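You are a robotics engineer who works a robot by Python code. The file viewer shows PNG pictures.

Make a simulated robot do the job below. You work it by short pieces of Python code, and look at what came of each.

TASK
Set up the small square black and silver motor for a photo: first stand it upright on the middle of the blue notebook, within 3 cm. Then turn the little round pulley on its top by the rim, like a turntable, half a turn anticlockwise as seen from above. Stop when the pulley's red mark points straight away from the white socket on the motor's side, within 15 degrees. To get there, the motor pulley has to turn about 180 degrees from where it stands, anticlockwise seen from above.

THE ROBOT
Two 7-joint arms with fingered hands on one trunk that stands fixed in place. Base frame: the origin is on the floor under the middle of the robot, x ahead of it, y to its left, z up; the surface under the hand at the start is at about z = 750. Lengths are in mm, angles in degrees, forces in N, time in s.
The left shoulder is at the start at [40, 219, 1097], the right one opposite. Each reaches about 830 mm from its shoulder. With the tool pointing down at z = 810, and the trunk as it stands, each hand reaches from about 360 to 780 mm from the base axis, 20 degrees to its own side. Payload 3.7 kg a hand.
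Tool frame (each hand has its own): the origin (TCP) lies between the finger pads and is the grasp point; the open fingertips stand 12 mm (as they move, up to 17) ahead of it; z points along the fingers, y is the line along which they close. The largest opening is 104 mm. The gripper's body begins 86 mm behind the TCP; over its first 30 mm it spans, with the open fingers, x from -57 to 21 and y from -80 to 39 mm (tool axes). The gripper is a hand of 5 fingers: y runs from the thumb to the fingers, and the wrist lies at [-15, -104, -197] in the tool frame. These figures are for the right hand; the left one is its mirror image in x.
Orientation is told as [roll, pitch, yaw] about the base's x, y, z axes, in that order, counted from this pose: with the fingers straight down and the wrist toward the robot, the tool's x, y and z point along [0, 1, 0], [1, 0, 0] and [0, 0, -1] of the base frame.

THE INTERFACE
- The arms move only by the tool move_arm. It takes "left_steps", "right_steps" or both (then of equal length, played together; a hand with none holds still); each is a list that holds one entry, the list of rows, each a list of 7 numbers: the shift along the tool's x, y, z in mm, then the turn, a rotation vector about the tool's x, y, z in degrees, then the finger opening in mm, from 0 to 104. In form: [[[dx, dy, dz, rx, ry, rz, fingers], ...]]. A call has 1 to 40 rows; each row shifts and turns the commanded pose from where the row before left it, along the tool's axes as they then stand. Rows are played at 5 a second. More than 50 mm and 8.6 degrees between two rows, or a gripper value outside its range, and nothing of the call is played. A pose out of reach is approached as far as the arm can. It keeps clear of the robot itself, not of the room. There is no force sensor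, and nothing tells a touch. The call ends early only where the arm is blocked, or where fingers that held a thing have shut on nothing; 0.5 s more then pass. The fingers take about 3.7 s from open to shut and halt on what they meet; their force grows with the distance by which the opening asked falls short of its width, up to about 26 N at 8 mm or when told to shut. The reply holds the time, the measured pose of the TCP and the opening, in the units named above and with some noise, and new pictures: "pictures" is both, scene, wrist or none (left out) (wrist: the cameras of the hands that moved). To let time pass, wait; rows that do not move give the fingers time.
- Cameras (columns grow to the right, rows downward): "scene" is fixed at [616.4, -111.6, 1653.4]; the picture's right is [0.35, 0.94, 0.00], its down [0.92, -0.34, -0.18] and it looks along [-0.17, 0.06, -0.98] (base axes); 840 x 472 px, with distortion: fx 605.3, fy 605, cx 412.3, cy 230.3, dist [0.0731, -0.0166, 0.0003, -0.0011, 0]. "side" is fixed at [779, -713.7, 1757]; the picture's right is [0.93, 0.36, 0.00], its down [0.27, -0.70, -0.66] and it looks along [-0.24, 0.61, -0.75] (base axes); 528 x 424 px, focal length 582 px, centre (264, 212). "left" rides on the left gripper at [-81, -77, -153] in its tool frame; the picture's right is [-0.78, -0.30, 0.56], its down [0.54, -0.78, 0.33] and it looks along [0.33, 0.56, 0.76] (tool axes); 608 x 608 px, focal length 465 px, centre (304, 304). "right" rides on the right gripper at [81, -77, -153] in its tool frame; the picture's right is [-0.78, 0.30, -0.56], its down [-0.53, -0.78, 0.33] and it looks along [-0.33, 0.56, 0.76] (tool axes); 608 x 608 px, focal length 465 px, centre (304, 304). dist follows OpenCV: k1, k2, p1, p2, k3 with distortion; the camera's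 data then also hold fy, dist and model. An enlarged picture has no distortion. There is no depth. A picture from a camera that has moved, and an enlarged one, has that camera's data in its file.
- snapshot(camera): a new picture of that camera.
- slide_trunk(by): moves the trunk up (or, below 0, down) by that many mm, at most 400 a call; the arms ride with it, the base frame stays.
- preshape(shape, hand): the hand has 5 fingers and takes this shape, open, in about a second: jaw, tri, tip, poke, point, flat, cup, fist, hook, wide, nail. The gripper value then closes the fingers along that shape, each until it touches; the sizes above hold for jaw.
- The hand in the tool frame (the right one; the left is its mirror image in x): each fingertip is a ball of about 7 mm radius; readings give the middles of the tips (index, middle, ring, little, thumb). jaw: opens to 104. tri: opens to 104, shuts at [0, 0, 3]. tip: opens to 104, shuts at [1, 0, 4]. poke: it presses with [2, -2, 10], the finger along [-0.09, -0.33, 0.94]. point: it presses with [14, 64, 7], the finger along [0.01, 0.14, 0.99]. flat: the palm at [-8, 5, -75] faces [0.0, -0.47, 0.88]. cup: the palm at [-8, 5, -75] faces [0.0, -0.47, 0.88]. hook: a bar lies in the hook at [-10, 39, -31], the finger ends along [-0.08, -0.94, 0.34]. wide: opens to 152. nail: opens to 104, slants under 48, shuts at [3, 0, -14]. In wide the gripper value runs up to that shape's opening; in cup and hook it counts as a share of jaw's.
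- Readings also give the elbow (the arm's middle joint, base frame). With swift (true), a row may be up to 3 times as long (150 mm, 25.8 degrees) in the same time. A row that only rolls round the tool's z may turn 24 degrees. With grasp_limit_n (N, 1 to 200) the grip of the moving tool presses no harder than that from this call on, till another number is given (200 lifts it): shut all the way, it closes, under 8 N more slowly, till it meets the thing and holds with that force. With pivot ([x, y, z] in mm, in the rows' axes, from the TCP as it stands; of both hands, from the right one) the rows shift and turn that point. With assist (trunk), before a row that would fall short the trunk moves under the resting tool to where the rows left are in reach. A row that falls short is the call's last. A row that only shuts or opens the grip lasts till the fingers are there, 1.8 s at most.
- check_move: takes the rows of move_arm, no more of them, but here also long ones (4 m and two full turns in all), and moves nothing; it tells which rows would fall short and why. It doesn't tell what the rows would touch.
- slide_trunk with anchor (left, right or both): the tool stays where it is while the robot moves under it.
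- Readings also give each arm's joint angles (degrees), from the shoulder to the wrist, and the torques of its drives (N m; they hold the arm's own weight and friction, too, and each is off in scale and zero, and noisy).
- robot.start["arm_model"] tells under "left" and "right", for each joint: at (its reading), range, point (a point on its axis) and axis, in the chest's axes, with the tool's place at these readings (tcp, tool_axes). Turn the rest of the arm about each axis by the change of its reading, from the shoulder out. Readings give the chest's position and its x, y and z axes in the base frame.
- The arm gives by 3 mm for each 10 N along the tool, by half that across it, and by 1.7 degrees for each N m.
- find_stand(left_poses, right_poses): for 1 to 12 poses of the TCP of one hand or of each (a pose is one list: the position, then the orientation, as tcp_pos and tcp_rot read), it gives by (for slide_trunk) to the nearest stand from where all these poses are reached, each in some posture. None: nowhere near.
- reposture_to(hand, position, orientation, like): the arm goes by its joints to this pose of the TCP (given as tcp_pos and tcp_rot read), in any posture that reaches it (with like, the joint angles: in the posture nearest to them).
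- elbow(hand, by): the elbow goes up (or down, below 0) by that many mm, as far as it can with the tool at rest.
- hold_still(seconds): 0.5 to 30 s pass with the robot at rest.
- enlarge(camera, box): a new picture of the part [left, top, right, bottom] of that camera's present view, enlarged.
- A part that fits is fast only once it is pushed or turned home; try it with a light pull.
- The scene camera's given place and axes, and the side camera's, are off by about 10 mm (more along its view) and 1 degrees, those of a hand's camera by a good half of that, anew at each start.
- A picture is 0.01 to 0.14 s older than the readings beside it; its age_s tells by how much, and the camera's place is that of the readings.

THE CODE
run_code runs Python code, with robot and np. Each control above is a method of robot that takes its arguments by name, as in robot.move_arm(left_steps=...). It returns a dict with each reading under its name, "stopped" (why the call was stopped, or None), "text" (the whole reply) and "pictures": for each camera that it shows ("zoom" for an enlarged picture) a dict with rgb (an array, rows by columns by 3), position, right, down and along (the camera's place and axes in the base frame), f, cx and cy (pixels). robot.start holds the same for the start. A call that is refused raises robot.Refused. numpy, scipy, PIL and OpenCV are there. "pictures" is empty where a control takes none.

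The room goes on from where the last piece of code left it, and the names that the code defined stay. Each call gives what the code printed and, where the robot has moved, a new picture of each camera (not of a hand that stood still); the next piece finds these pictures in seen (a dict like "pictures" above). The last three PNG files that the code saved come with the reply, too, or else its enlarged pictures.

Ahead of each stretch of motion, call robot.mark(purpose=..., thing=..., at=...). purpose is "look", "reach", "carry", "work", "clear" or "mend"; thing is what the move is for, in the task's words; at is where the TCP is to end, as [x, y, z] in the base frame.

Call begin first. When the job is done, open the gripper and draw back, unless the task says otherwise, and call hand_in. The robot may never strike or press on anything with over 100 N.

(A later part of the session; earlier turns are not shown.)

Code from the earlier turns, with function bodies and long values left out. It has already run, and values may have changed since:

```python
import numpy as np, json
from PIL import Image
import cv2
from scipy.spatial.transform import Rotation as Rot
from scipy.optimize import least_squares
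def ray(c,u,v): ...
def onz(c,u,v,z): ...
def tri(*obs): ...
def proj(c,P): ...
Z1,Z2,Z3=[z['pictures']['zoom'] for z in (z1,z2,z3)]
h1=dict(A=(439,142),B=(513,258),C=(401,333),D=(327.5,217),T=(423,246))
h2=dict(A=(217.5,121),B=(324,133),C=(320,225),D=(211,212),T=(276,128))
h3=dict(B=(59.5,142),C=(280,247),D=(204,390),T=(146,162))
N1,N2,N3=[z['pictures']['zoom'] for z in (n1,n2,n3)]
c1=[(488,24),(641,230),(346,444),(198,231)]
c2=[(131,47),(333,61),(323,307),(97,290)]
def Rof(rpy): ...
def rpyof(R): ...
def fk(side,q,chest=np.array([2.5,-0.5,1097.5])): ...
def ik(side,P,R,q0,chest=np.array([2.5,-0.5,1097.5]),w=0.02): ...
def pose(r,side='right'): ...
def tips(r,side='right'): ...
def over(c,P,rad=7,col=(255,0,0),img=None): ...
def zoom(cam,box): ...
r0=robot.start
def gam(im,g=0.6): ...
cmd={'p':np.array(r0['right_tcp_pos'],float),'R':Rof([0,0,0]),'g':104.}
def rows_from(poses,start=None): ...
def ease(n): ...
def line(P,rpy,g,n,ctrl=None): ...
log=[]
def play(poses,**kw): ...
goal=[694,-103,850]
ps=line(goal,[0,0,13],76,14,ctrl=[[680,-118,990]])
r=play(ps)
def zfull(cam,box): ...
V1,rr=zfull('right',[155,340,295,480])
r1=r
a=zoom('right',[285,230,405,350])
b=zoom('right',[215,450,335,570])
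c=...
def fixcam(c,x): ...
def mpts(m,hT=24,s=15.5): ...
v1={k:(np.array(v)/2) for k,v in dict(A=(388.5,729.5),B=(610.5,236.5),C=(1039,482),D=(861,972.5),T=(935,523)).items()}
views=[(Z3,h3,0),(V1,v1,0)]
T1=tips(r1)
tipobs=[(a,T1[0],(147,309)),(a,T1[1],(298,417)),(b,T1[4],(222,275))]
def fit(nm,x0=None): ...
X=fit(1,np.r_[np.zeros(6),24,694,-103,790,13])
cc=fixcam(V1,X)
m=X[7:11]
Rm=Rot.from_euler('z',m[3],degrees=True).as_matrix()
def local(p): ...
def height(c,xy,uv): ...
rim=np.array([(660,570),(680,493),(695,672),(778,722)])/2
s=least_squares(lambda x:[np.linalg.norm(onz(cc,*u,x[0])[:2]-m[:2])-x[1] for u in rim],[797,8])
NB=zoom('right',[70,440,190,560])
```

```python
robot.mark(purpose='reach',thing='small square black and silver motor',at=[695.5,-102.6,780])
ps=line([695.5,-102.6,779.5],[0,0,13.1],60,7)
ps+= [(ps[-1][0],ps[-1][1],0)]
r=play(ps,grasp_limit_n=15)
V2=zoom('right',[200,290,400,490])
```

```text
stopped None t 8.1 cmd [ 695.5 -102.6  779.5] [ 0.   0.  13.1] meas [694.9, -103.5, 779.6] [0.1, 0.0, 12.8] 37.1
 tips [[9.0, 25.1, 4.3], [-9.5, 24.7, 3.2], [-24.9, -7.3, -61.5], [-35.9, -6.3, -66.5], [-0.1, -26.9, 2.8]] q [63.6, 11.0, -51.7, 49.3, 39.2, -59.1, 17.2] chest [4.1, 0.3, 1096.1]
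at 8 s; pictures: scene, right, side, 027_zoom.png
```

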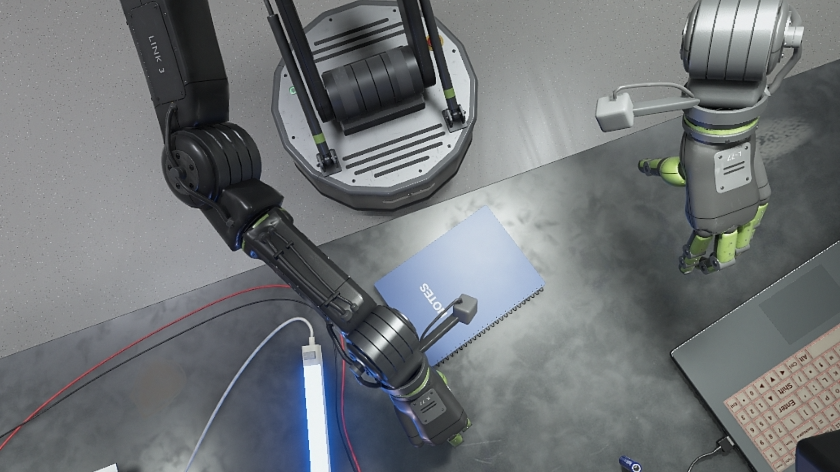

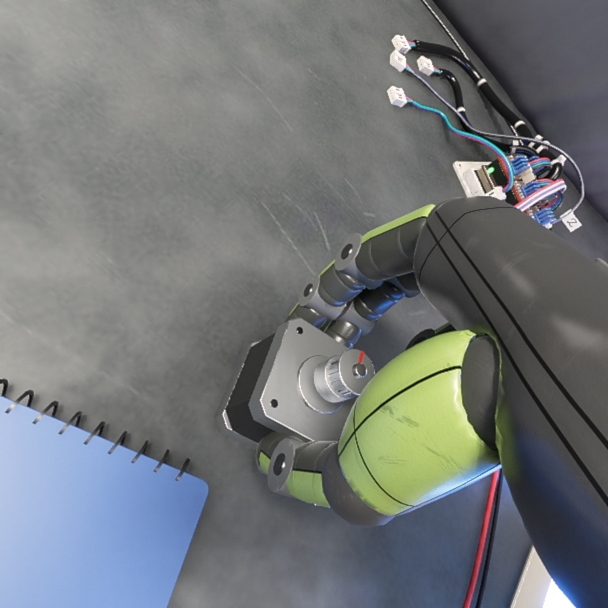

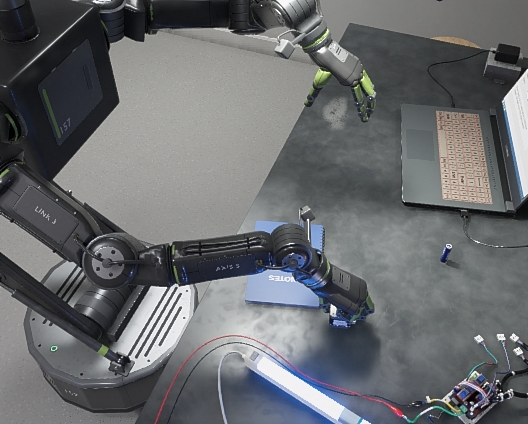

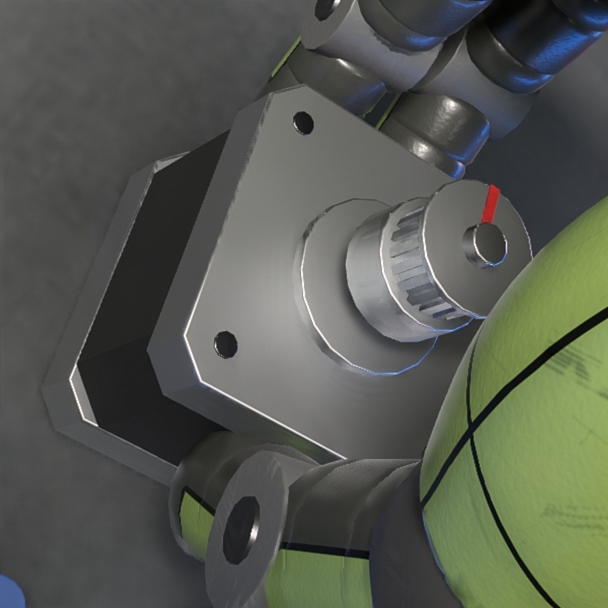

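```python
r2=r
MOD=dict(A=(-15.5,15.5,0),B=(15.5,15.5,0),C=(15.5,-15.5,0),D=(-15.5,-15.5,0),T=(0,0,24.0),
  A1=(-16.8,20.7,0),A2=(-20.6,16.8,0),D2=(-20.7,-16.87,0),D1=(-16.8,-20.7,0),C1=(17,-20.65,0),C2=(20.65,-17.1,0),B2=(20.8,17,0),B1=(16.9,21,0),A1m=(-16.7,20.7,-31.5),A2m=(-20.6,16.8,-31.5))
def mfit(c,h,m0,tilt=True):
    cc=fixcam(c,X)
    def Rm(m): return (Rot.from_rotvec(np.radians([m[4],m[5],0])).as_matrix() if tilt else np.eye(3))@Rot.from_euler('z',m[3],degrees=True).as_matrix()
    f=lambda m:np.concatenate([proj(cc,m[:3]+Rm(m)@np.array(MOD[k]))[0]-h[k] for k in h])
    s=least_squares(f,np.r_[m0[:4],0,0] if tilt else np.array(m0[:4],float));print('motor',s.x,'rms',np.sqrt(np.mean(s.fun**2)).round(2));return s.x
v2=dict(A=(226,344.5),B=(303.5,123),T=(489.5,244.5),A1=(186,336),A2=(201,381),B2=(305,85),A1m=(71,378),A2m=(84,420))
m2=mfit(V2,v2,m);mfit(V2,v2,m,False)
p,R=pose(r2);print('in tool',R.T@(m2[:3]-p))
NB2=zoom('right',[120,430,240,550])
# fixed cameras, shifted so that they agree on the motor
def shiftcam(c,ref,h):
    P=mpts(m)
    def mk(c,x):
        return fixcam(c,x)
    s=least_squares(lambda x:np.r_[x[:3]/7,x[3:]/0.6,np.concatenate([proj(mk(ref,x),P[k])[0]-h[k] for k in h])/0.7],np.zeros(6));return mk(c,s.x),s.x
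N1c,xs=shiftcam(N1,Z1,h1);N2c,xd=shiftcam(N2,Z2,h2);Z2c=fixcam(Z2,xd)
C=[tri((N1c,*a_),(N2c,*b_)) for a_,b_ in zip(c1,c2)]
for c_ in C:print(c_)
print(np.mean([c_[0] for c_ in C],0),np.mean([onz(N1c,*a_,763) for a_ in c1],0),np.mean([onz(N2c,*a_,763) for a_ in c2],0))
Image.fromarray(gam(cv2.resize(Z2['rgb'][100:220,0:160],None,fx=6,fy=6,interpolation=cv2.INTER_CUBIC))).save('a.png')
Image.fromarray(NB2['rgb']).save('b.png')
```

```text
motor [ 693.17 -104.33  792.68   13.68   -0.13   -0.17] rms 0.73
motor [ 693.26 -104.38  792.5    13.68] rms 0.77
in tool [ -0.41  -1.87 -13.08]
(array([450.12,  65.41, 763.59]), [0.2, 0.2])
(array([594.19, 103.36, 766.08]), [0.6, 0.6])
(array([649.67, -98.24, 765.14]), [0.1, 0.1])
(array([ 506.75, -137.28,  762.9 ]), [0.7, 0.7])
[550.18 -16.69 764.43] [550.56 -16.37 763.  ] [549.53 -15.71 763.  ]
at 8 s; pictures: a.png, b.png
```

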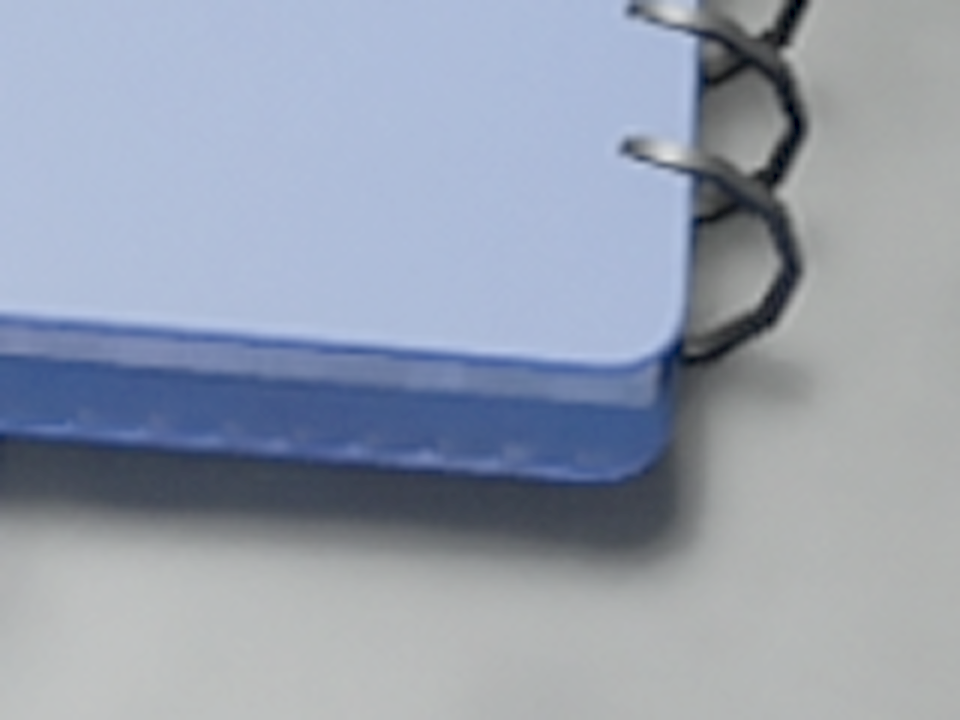

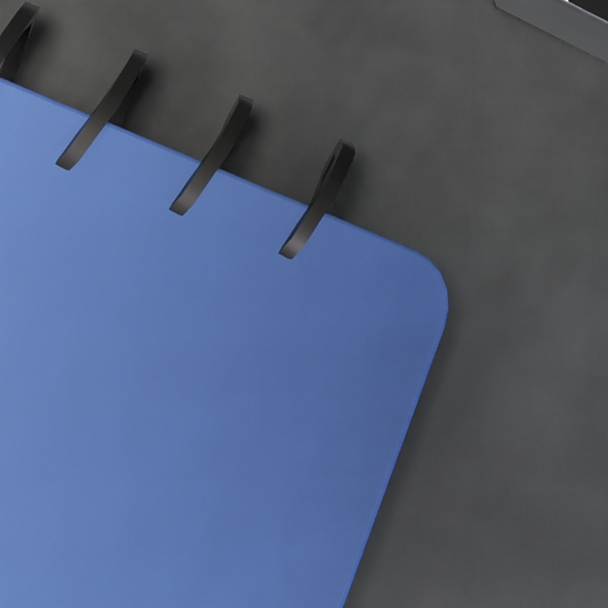

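```python
p=onz(Z2c,580/6,100+364/6,763.5);print(p,height(Z2c,p,np.array([570/6,100+482/6])))
A_,B_=fixcam(NB,X),fixcam(NB2,X)
for u,v in (((280,230),(285,256)),((195,198),(176,213)),((108,165),(62,167))):
    print(tri((A_,*u),(B_,*v)))
```

```text
[644.21 -98.94 763.5 ] (np.float64(752.4722119171959), array([-0.58, -0.07]))
(array([640.7 , -85.39, 770.95]), [0.8, 0.8])
(array([638.59, -77.75, 770.7 ]), [0.8, 0.8])
(array([636.82, -70.29, 768.69]), [0.8, 0.8])
at 8 s; pictures: none, as the robot has not moved
```

```python
robot.mark(purpose='carry',thing='small square black and silver motor',at=[553,-16,790])
ps=line([553,-16,797],[0,0,13.1],0,16,ctrl=[[695.5,-102.6,825],[695.5,-102.6,840],[553,-16,840],[553,-16,825]])
r=play(ps);r3=r
V3=zoom('right',[200,290,400,490])
V3s=zoom('side',[250,225,320,295])
```

```text
stopped None t 11.8 cmd [553. -16. 797.] [ 0.   0.  13.1] meas [553.1, -14.5, 798.8] [-0.2, 0.1, 13.3] 35.9
 tips [[8.3, 24.0, 3.6], [-9.5, 24.7, 3.2], [-25.7, -5.6, -66.0], [-36.6, -5.8, -69.9], [-0.1, -26.9, 2.8]] q [54.3, 16.4, -59.4, 91.4, 28.1, -80.6, 45.3] chest [3.7, 0.5, 1096.3]
at 12 s; pictures: scene, right, side, 031_zoom.png, 032_zoom.png
```

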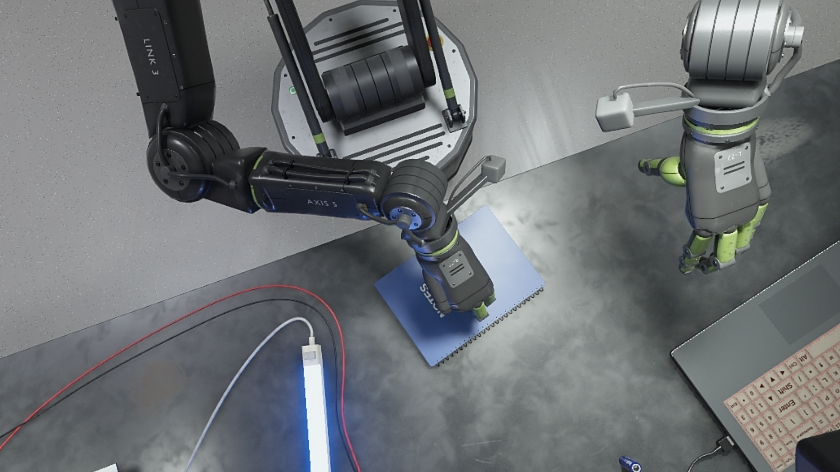

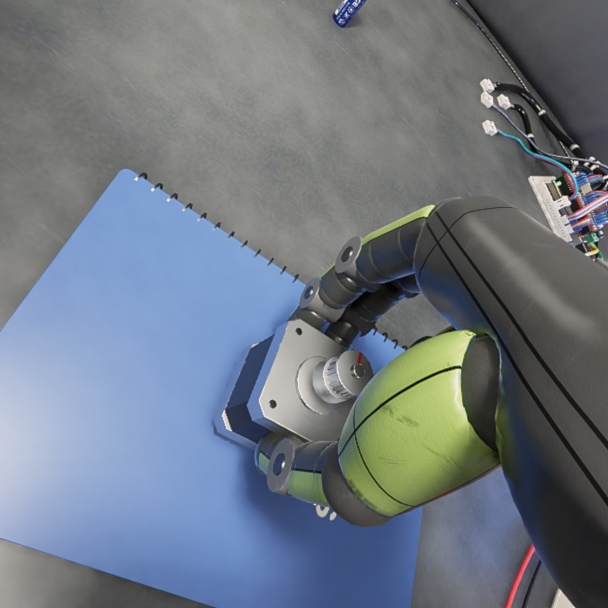

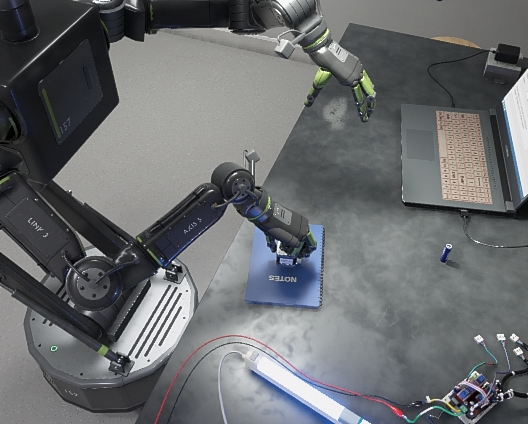

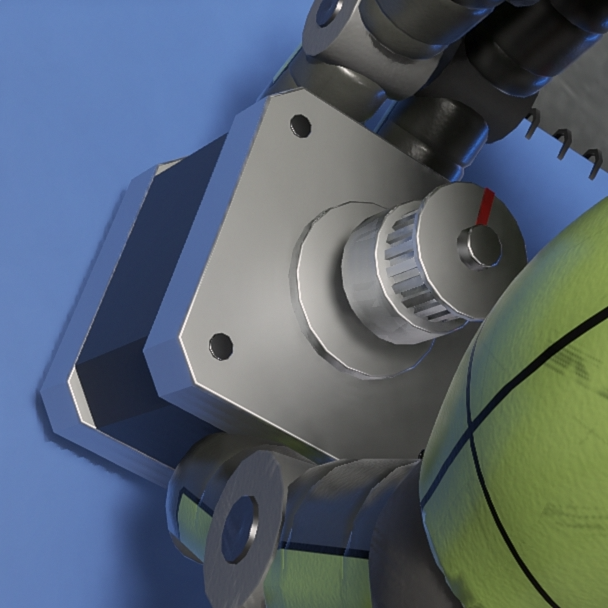

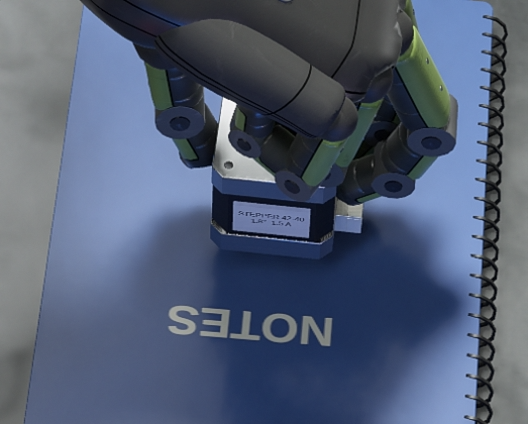

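```python
ps=line([553,-16,790],[0,0,13.1],0,3)
r=play(ps);r4=r
V4=zoom('right',[200,290,400,490])
V4s=zoom('side',[250,225,320,295])
for y0 in (-55,-65,-75):
    P=np.array([551,-16,822.])
    ps=line(P,[0,0,y0],40,10)+[(P,Rof([0,0,y0+10*i]),40) for i in range(1,20)]
    print(y0,robot.check_move(right_steps=[rows_from(ps)])['text'])
```

```text
stopped None t 12.5 cmd [553. -16. 790.] [ 0.   0.  13.1] meas [552.7, -15.5, 793.6] [-0.2, -0.1, 13.1] 35.1
 tips [[8.3, 24.0, 3.6], [-9.9, 25.5, 4.3], [-24.9, -4.2, -64.2], [-36.6, -5.8, -69.9], [-0.1, -26.9, 2.8]] q [53.8, 16.4, -59.6, 91.1, 27.5, -79.9, 45.4] chest [2.7, 1.1, 1097.3]
-55 every row is in reach
right fingertips at the last pose, as now bent (base frame): [[528.0, -4.0, 819.0], [540.0, 9.0, 819.0], [572.0, -1.0, 888.0], [581.0, 7.0, 893.0], [570.0, -34.0, 820.0]]
-65 every row is in reach
right fingertips at the last pose, as now bent (base frame): [[531.0, 0.0, 819.0], [545.0, 11.0, 819.0], [574.0, -4.0, 888.0], [585.0, 1.0, 893.0], [566.0, -38.0, 820.0]]
-75 every row is in reach
right fingertips at the last pose, as now bent (base frame): [[534.0, 3.0, 819.0], [549.0, 11.0, 819.0], [575.0, -8.0, 888.0], [587.0, -5.0, 893.0], [562.0, -40.0, 820.0]]
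at 13 s; pictures: scene, right, side, 035_zoom.png, 036_zoom.png
```

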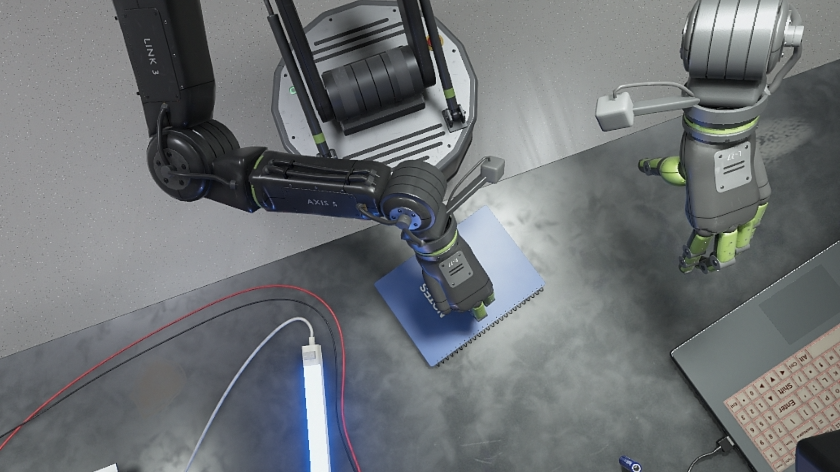

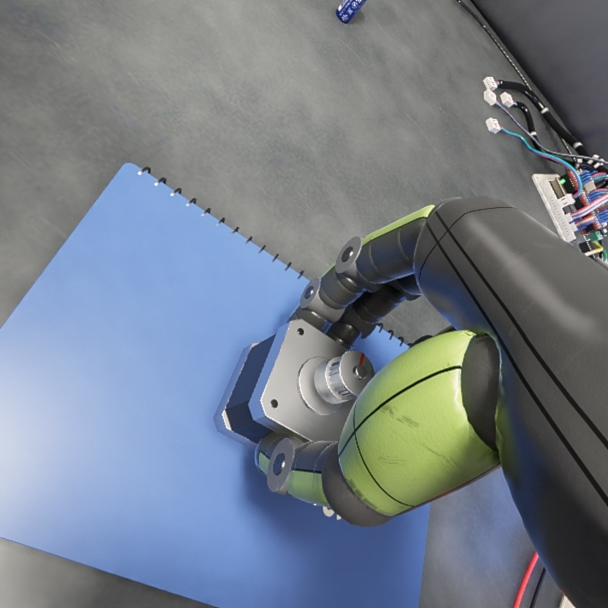

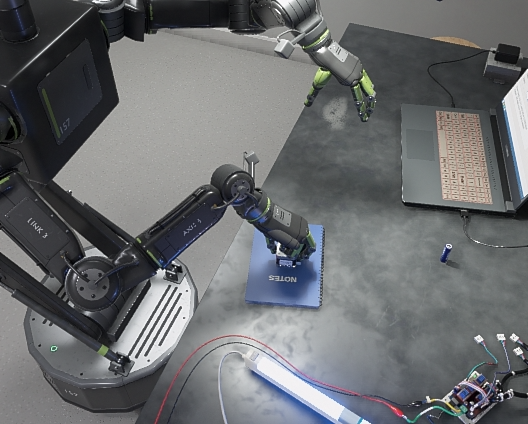

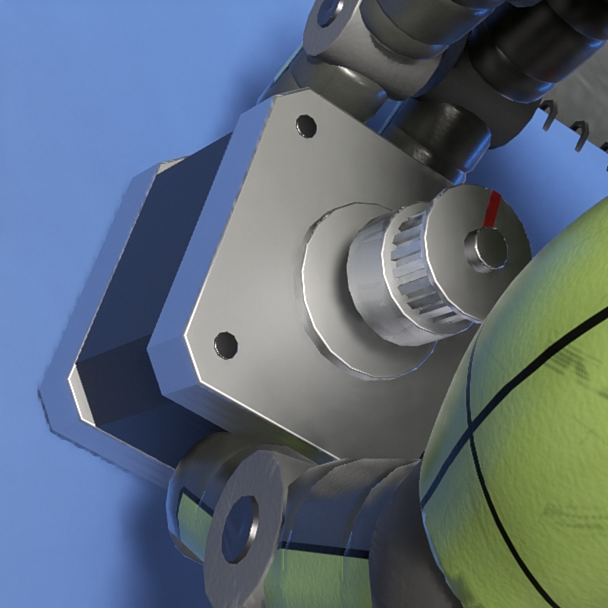

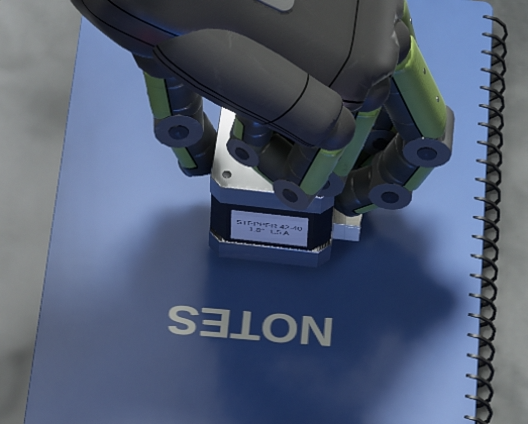

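```python
v4=dict(A=(226,345.5),B=(306,126),T=(490,248.5),A1=(186,336),A2=(201,382),B2=(308,89),A1m=(70,379),A2m=(82,422))
m4=mfit(V4,v4,[551,-16,805,13])
robot.mark(purpose='clear',thing='small square black and silver motor',at=[553,-16,790])
r=play([(cmd['p'].copy(),cmd['R'],60)])
P=np.array([m4[0],m4[1],825.]);Y0=-60
robot.mark(purpose='reach',thing='little round pulley',at=P.round(1).tolist())
p0=cmd['p'].copy();n=14;sz=np.r_[ease(6),np.ones(n-6)];sy=np.r_[0,ease(n-1)]
ps=[(p0+(P-p0)*a_,Rof([0,0,13.1+(Y0-13.1)*b_]),60 if i<6 else 38) for i,(a_,b_) in enumerate(zip(sz,sy))]
print(np.abs(np.array(rows_from(ps))[:,5]).max())
if np.abs(np.array(rows_from(ps))[:,5]).max()>8.5:
    n=15;sz=np.r_[ease(6),np.ones(n-6)];sy=np.r_[0,ease(n-1)]
    ps=[(p0+(P-p0)*a_,Rof([0,0,13.1+(Y0-13.1)*b_]),60 if i<6 else 38) for i,(a_,b_) in enumerate(zip(sz,sy))]
r=play(ps);r5=r
V5=zoom('right',[170,310,370,510])
V5s=zoom('side',[250,215,320,285])
Image.fromarray(cv2.resize(V5['rgb'],None,fx=2,fy=2,interpolation=cv2.INTER_CUBIC)).save('a.png');Image.fromarray(V5s['rgb']).save('b.png')
```

```text
motor [550.26 -16.   805.72  13.21  -0.33   0.01] rms 0.85
stopped None t 14.0 cmd [553. -16. 790.] [ 0.   0.  13.1] meas [552.6, -14.9, 790.8] [-0.3, 0.1, 13.2] 60.6
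 tips [[9.4, 37.0, 4.0], [-7.7, 37.7, 4.3], [-24.8, -7.3, -56.2], [-37.6, -8.8, -62.7], [0.1, -37.7, 3.3]] q [53.6, 16.3, -59.7, 90.9, 27.4, -79.7, 45.4] chest [3.0, 1.2, 1097.2]
8.811
stopped None t 17.5 cmd [550.26 -16.   825.  ] [  0.   0. -60.] meas [550.3, -15.4, 825.8] [-0.1, -0.2, -60.2] 38.6
 tips [[9.0, 26.0, 4.1], [-9.3, 26.0, 3.6], [-25.4, -7.6, -55.0], [-36.6, -7.6, -62.2], [0.0, -27.5, 3.5]] q [72.0, -1.7, -76.0, 66.8, 34.6, -115.2, 116.2] chest [3.3, 2.6, 1096.1]
at 18 s; pictures: scene, right, side, a.png, b.png
```

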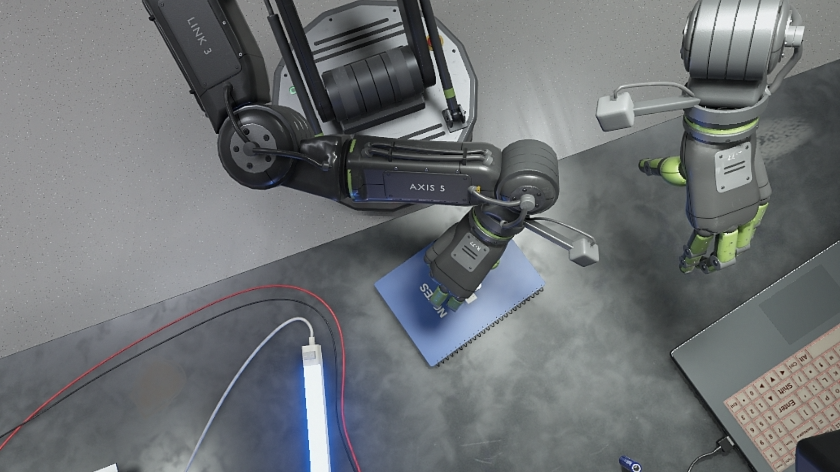

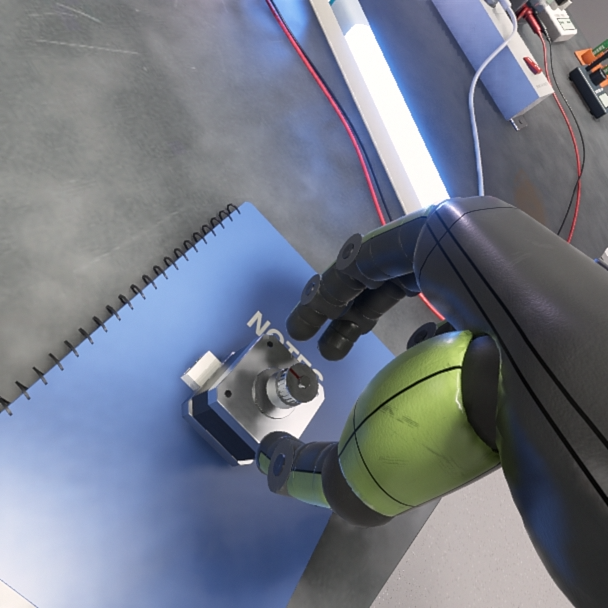

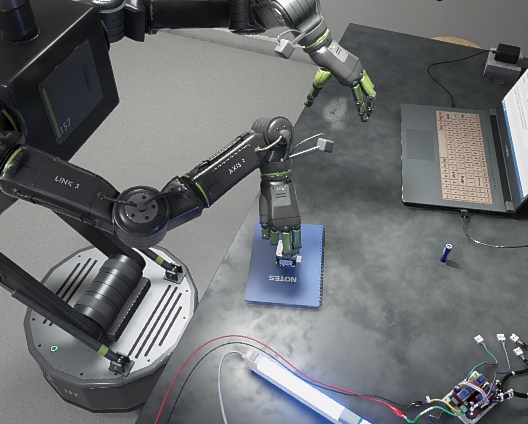

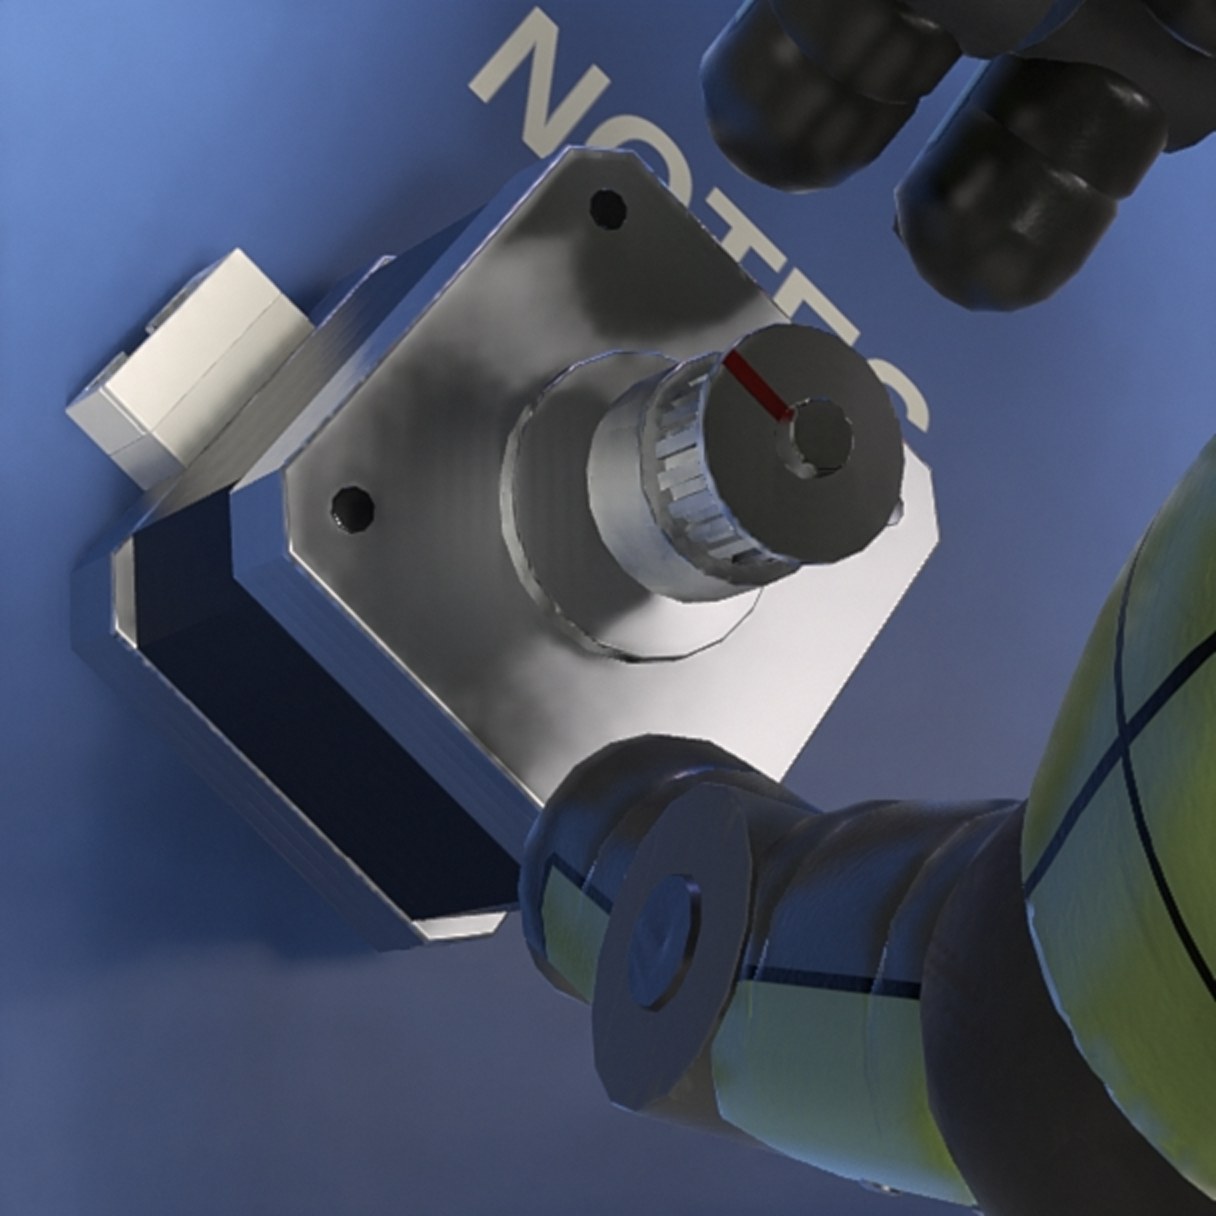

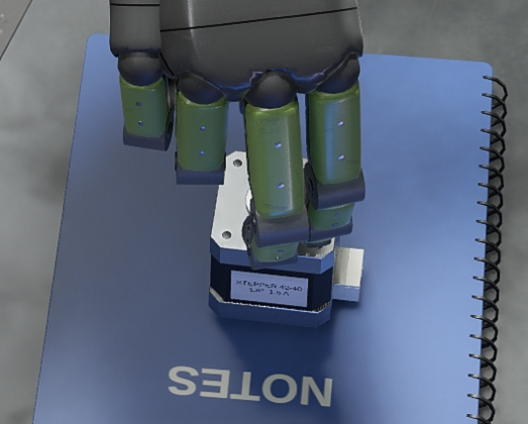

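```python
MOD.update(B1m=(16.9,20.8,-31.5))
v5={k:np.array(v)/2 for k,v in dict(B=(352,509),C=(608,210),T=(822,434),B2=(285,470),B1=(291,553),C2=(569,148),C1=(634,150),D1=(931,467),D2=(939,537),A1m=(428,939),B1m=(114,628)).items()}
m5=mfit(V5,v5,m4);m5b=mfit(V5,v5,m4,False)
p,R=pose(r5);print('pulley in tool',R.T@(m5b[:3]+[0,0,16]-p))
def markang(c,m,u_in,u_out):
    cc=fixcam(c,X);a=onz(cc,*u_in,m[2]+22);b=onz(cc,*u_out,m[2]+22)
    d=b-a;e=b-m[:3];print('mark dir',np.degrees(np.arctan2(d[1],d[0]))-m[3],'from axis',np.degrees(np.arctan2(e[1],e[0]))-m[3])
markang(V5,m5b,(786/2,417/2),(729/2,355/2))
markang(V1,m,(939/2,477/2),(967/2,398/2))
```

```text
motor [551.96 -15.16 805.64  13.27  -0.05   0.11] rms 0.8
motor [551.96 -15.14 805.67  13.32] rms 0.81
pulley in tool [1.58 0.59 4.13]
mark dir -0.9281563558890511 from axis -1.3289165780338301
mark dir 1.4170556430330894 from axis 0.18758361615718755
at 18 s; pictures: none, as the robot has not moved
```

```python
P=cmd['p']+cmd['R']@np.array([0.9,0.7,0.5])
robot.mark(purpose='reach',thing='little round pulley',at=P.round(1).tolist())
r=play([(P,cmd['R'],28),(P,cmd['R'],0)],grasp_limit_n=8);r6=r
def look(box=[170,310,370,510]):
    V=zoom('right',box);Vs=zoom('side',[250,215,320,285])
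    Image.fromarray(gam(cv2.resize(V['rgb'],None,fx=2,fy=2,interpolation=cv2.INTER_CUBIC),0.75)).save('a.png');Image.fromarray(Vs['rgb']).save('b.png');return V,Vs
V6,V6s=look()
```

```text
stopped None t 19.6 cmd [551.39 -16.15 824.5 ] [  0.   0. -60.] meas [549.8, -16.6, 824.6] [-0.1, -0.2, -60.1] 8.3
 tips [[9.8, 8.1, 3.2], [-7.8, 9.3, 2.4], [-26.1, -7.0, -60.0], [-36.5, -7.1, -65.7], [0.0, -14.0, 2.5]] q [72.7, -1.5, -77.5, 66.6, 36.2, -114.3, 117.0] chest [3.8, 0.1, 1096.8]
at 20 s; pictures: scene, right, side, a.png, b.png
```

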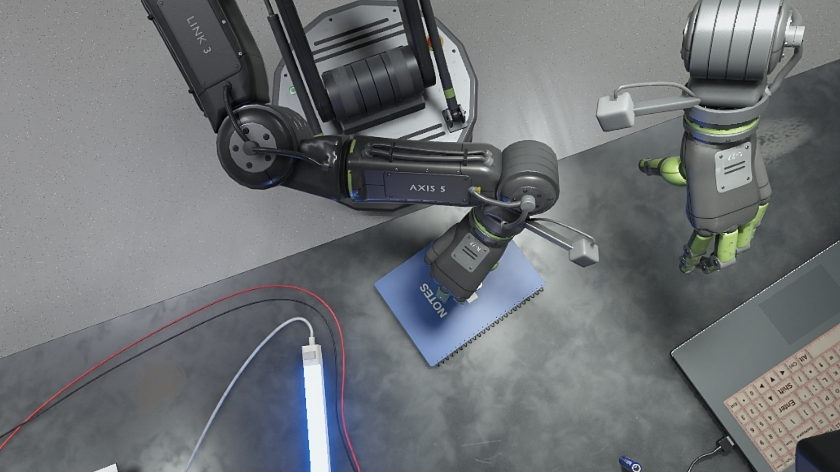

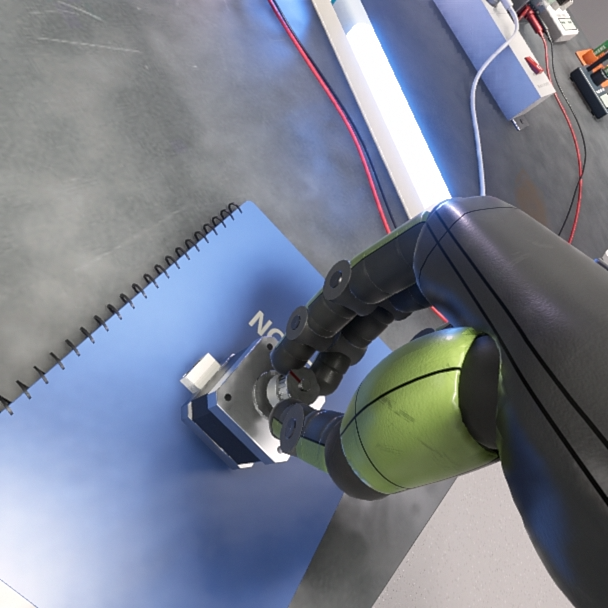

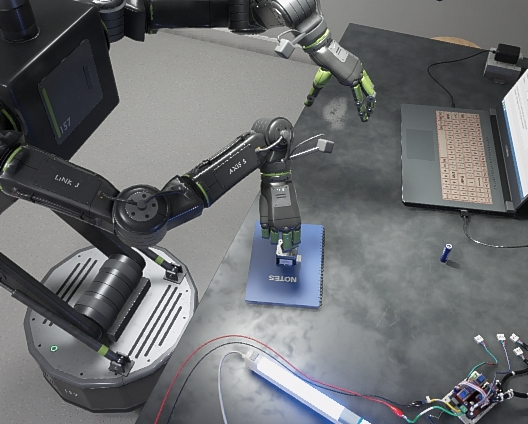

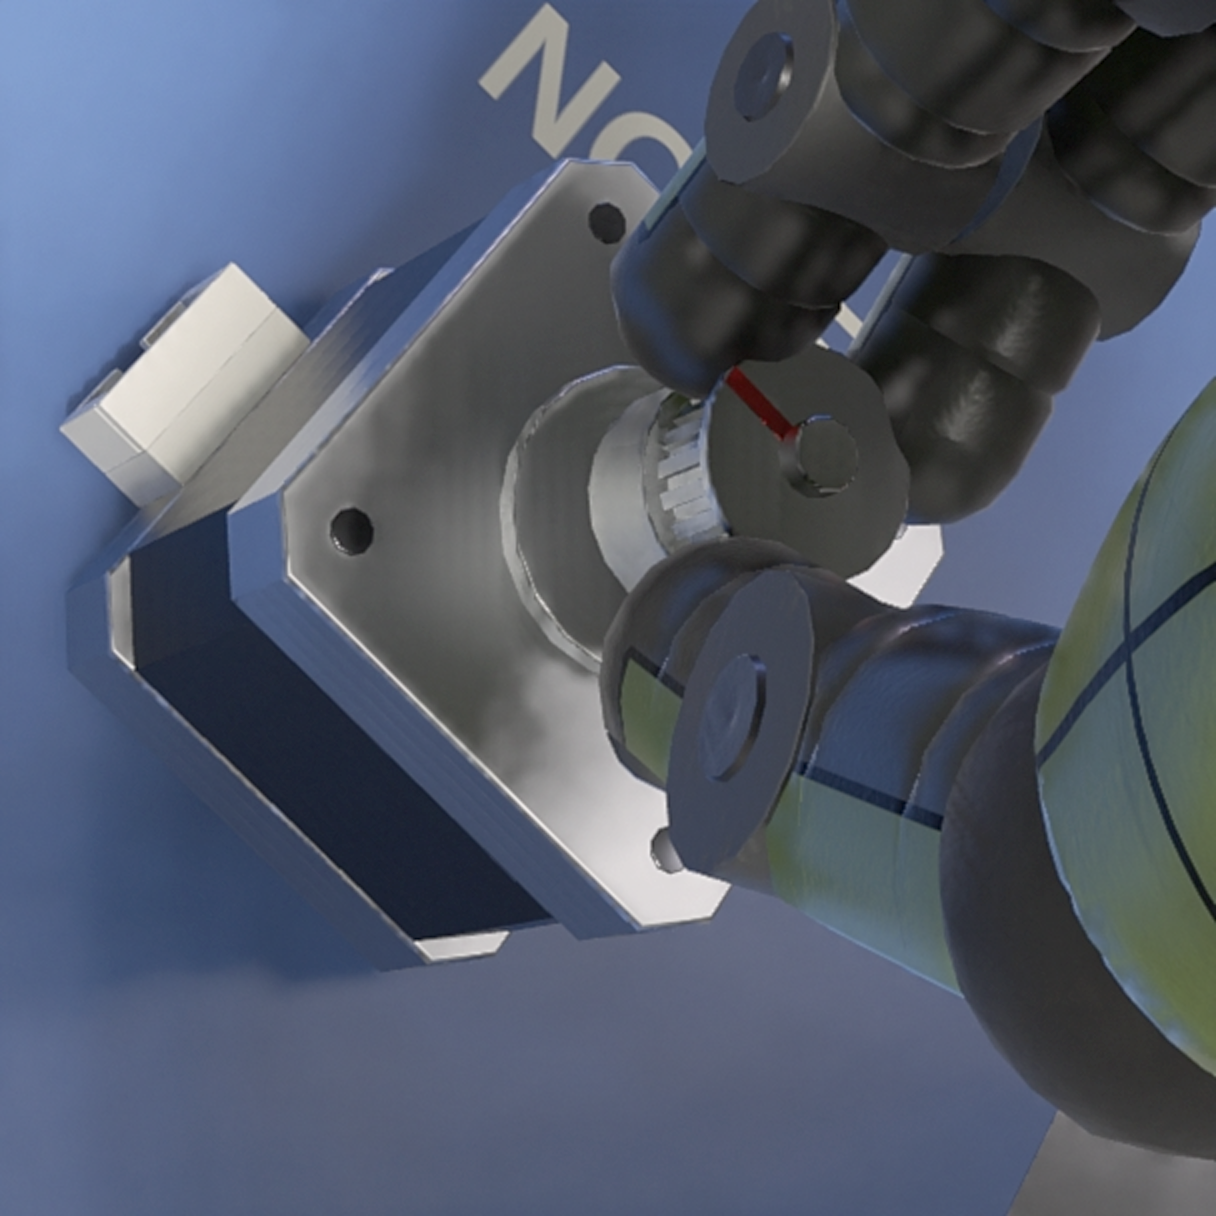

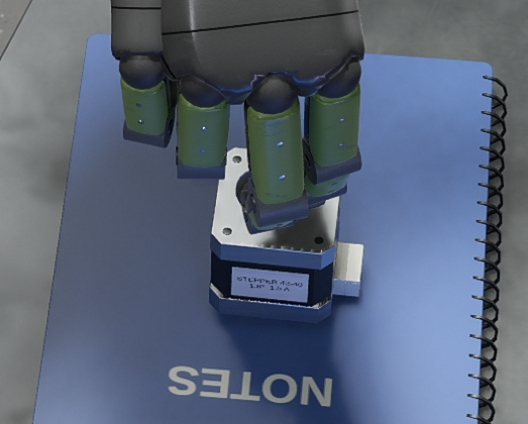

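```python
v6={k:np.array(v)/2 for k,v in dict(B=(351,532),C=(606,223),T=(827,453),B2=(282,492),B1=(289,577),C2=(567,159),C1=(633,163),A1=(640,927),A2=(711,917),A1m=(428,961),B1m=(110,652)).items()}
m6=mfit(V6,v6,m4);m6b=mfit(V6,v6,m4,False)
p,R=pose(r6);print('pulley in tool',R.T@(m6b[:3]+[0,0,16]-p))
# by the camera alone (free of the pose reading's noise)
def camR(c): return np.array([c['right'],c['down'],c['along']]).T
for c,rr in ((V1,r1),(V2,r2),(V3,r3),(V4,r4),(V5,r5),(V6,r6)):
    p,R=pose(rr);print(R.T@(c['position']-p),R.T@c['along']*100)
markang(V6,m6b,(790/2,434/2),(732/2,373/2))
```

```text
motor [551.79 -13.72 806.26  13.7    0.11   0.11] rms 0.73
motor [551.8  -13.7  806.31  13.76] rms 0.76
pulley in tool [ 3.18 -1.53  2.28]
[  80.62  -76.75 -151.99] [-33.19  55.47  76.3 ]
[  80.99  -77.24 -154.06] [-33.49  55.38  76.24]
[  80.32  -78.46 -152.74] [-33.47  55.57  76.11]
[  81.61  -77.85 -153.22] [-33.37  55.53  76.18]
[  80.63  -77.94 -153.01] [-33.34  55.76  76.01]
[  82.06  -77.63 -152.92] [-33.4   55.63  76.09]
mark dir -0.21711053187560303 from axis -2.0731440009793882
at 20 s; pictures: none, as the robot has not moved
```

```python
piv=np.array([0.7,-0.4,0]);AX=cmd['p']+cmd['R']@piv
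def turn(y0,y1,n,dAX=np.zeros(3)):
    global AX
    w=np.ones(n);w[[0,-1]]=0.35;w[[1,-2]]=0.75;s=np.cumsum(w)/w.sum();out=[]
    for t in s:
        R=Rof([0,0,y0+(y1-y0)*t]);out.append((AX+dAX*t-R@piv,R,0))
    AX=AX+dAX
    return out
robot.mark(purpose='work',thing='little round pulley',at=AX.round(1).tolist())
r=play(turn(-60,-10,9));r7=r
V7,V7s=look()
```

```text
stopped None t 21.7 cmd [552.07 -16.22 824.5 ] [  0.   0. -10.] meas [552.5, -15.7, 825.4] [-0.2, 0.0, -10.1] 7.9
 tips [[8.5, 6.9, 3.8], [-8.9, 7.4, 4.1], [-25.3, -3.9, -66.2], [-36.0, -5.8, -70.8], [0.8, -13.6, 1.7]] q [78.0, 16.2, -87.7, 90.2, 41.6, -85.6, 85.7] chest [3.7, -0.4, 1096.3]
at 22 s; pictures: scene, right, side, a.png, b.png
```

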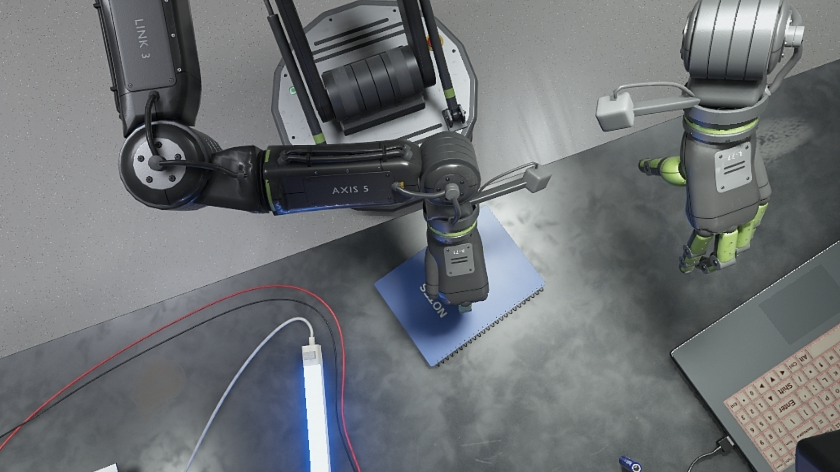

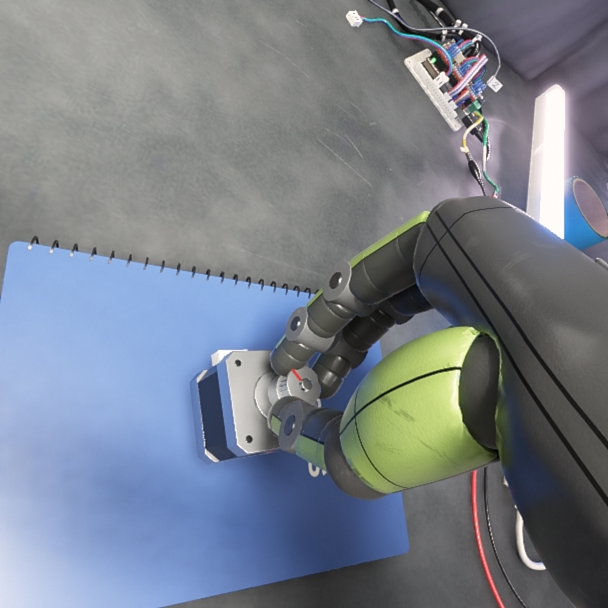

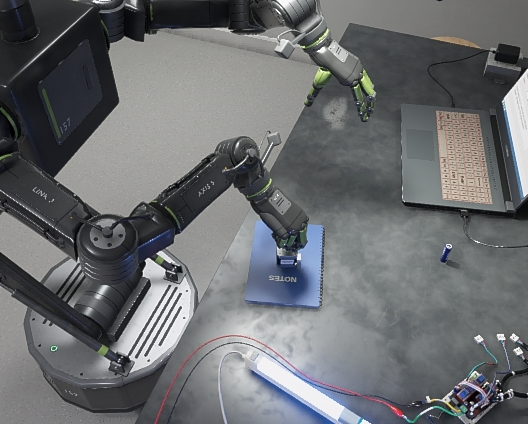

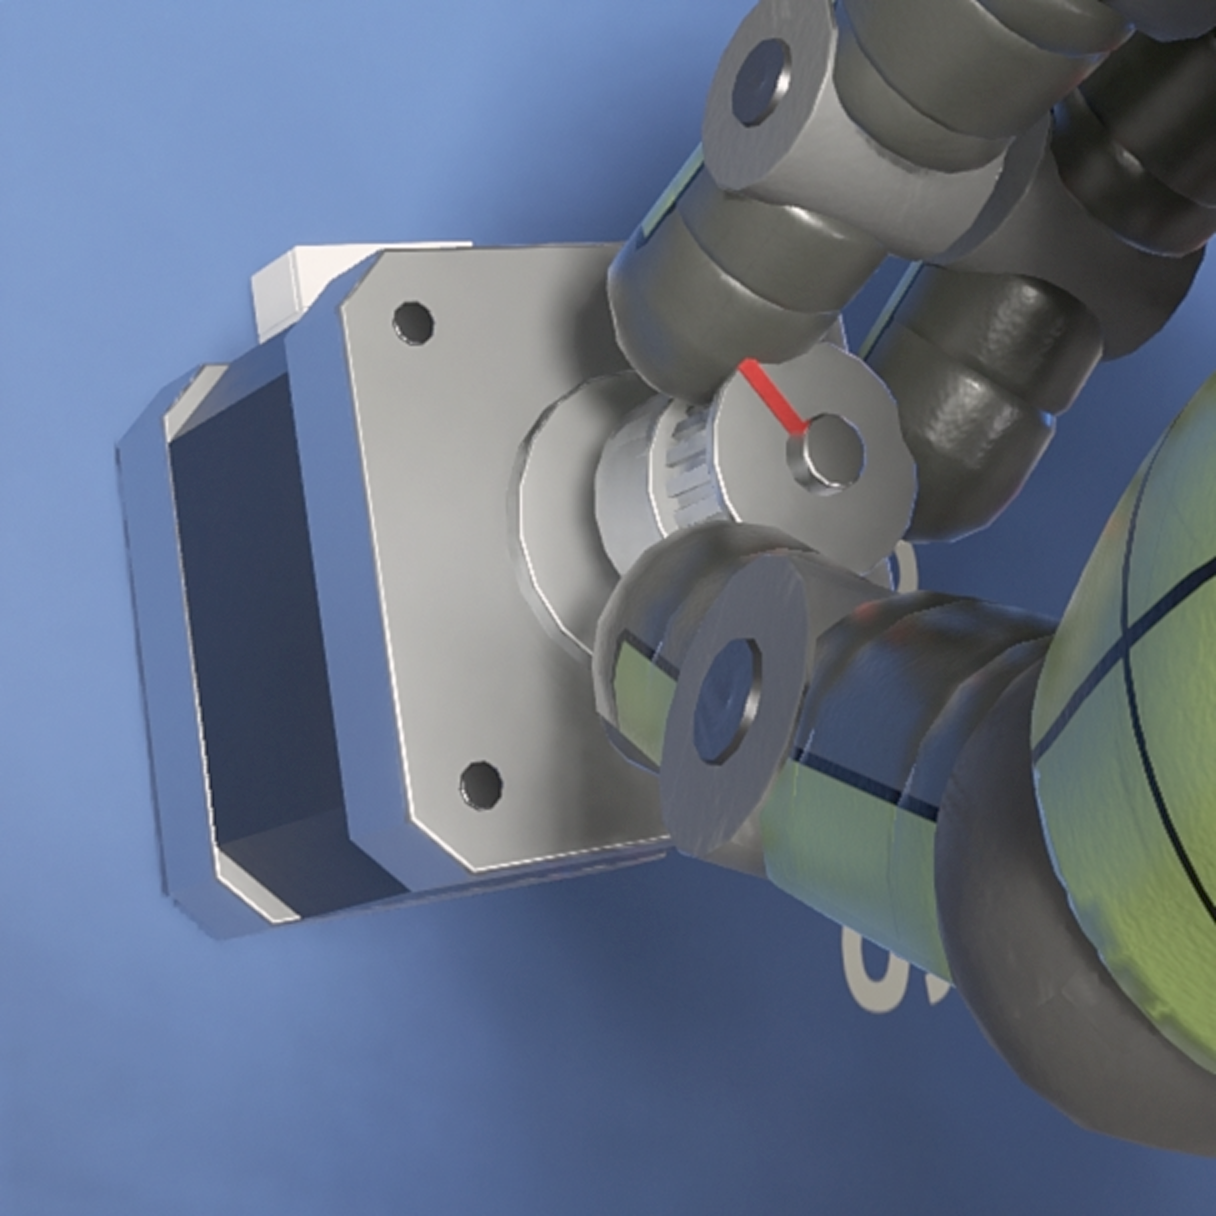

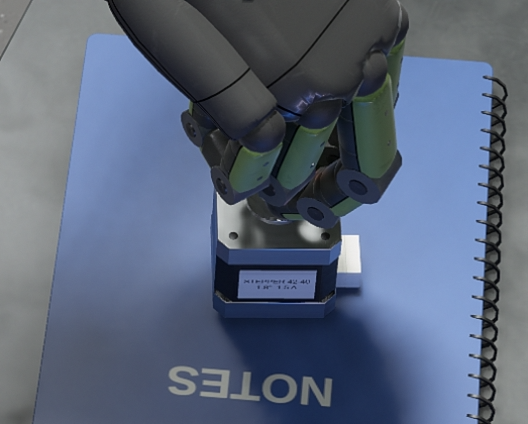

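```python
def half(**k): return {a:np.array(v)/2 for a,v in k.items()}
v7=half(B=(413,323),A=(481,785),T=(834,450),B2=(384,251),B1=(343,307),A1=(413,819),A2=(473,872),A1m=(218,877),A2m=(274,922),B1m=(165,414))
m7=mfit(V7,v7,m4);m7b=mfit(V7,v7,m4,False)
def intool(c,m,rr):
    p,R=pose(rr);print('pulley in tool',R.T@(m[:3]+[0,0,16]-c['position'])+np.array([81,-77.4,-153])-np.array([1,-1.2,0]))
intool(V7,m7b,r7)
markang(V7,m7b,(799/2,430/2),(746/2,364/2))
for y1 in (120,130,135,140,145):
    ax=AX.copy();print(y1,robot.check_move(right_steps=[rows_from(turn(-10,y1,22))])['text'])
```

```text
motor [550.83 -13.73 807.85  22.16  -0.48   1.41] rms 0.82
motor [550.79 -13.47 808.31  23.17] rms 2.2
pulley in tool [ 0.73 -0.95  0.97]
mark dir 34.932078057352385 from axis 31.654865819183367
120 every row is in reach
right fingertips at the last pose, as now bent (base frame): [[541.0, -12.0, 821.0], [557.0, -3.0, 821.0], [577.0, -5.0, 891.0], [588.0, -1.0, 896.0], [559.0, -26.0, 823.0]]
130 every row is in reach
right fingertips at the last pose, as now bent (base frame): [[540.0, -13.0, 821.0], [553.0, -2.0, 821.0], [573.0, -1.0, 891.0], [584.0, 6.0, 896.0], [559.0, -24.0, 823.0]]
135 every row is in reach
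right fingertips at the last pose, as now bent (base frame): [[539.0, -14.0, 821.0], [552.0, -2.0, 821.0], [572.0, 1.0, 891.0], [582.0, 8.0, 896.0], [560.0, -24.0, 823.0]]
140 right hand would fall short: row 21 (row 21: the arm is stretched; short by 1.0 mm and 5.0 degrees; no clear posture reaches the last pose from here; it does with the tool turned by [1.0, -15.0, 0.0] degrees about the base axes; with assist the robot looks for a place from which the rows are in reach)
right fingertips at the last pose, as now bent (base frame): [[540.0, -16.0, 821.0], [551.0, -2.0, 821.0], [571.0, 3.0, 891.0], [580.0, 11.0, 896.0], [561.0, -23.0, 823.0]]
145 right hand would fall short: row 20, 21 (row 20: the arm is stretched; short by 1.0 mm and 4.0 degrees; no clear posture reaches the last pose from here; it does with the tool turned by [-17.0, -25.0, 0.0] degrees about the base axes; with assist the robot looks for a place from which the rows are in reach)
right fingertips at the last pose, as now bent (base frame): [[540.0, -17.0, 821.0], [550.0, -2.0, 821.0], [569.0, 4.0, 891.0], [578.0, 13.0, 896.0], [561.0, -22.0, 823.0]]
at 22 s; pictures: scene, side
```

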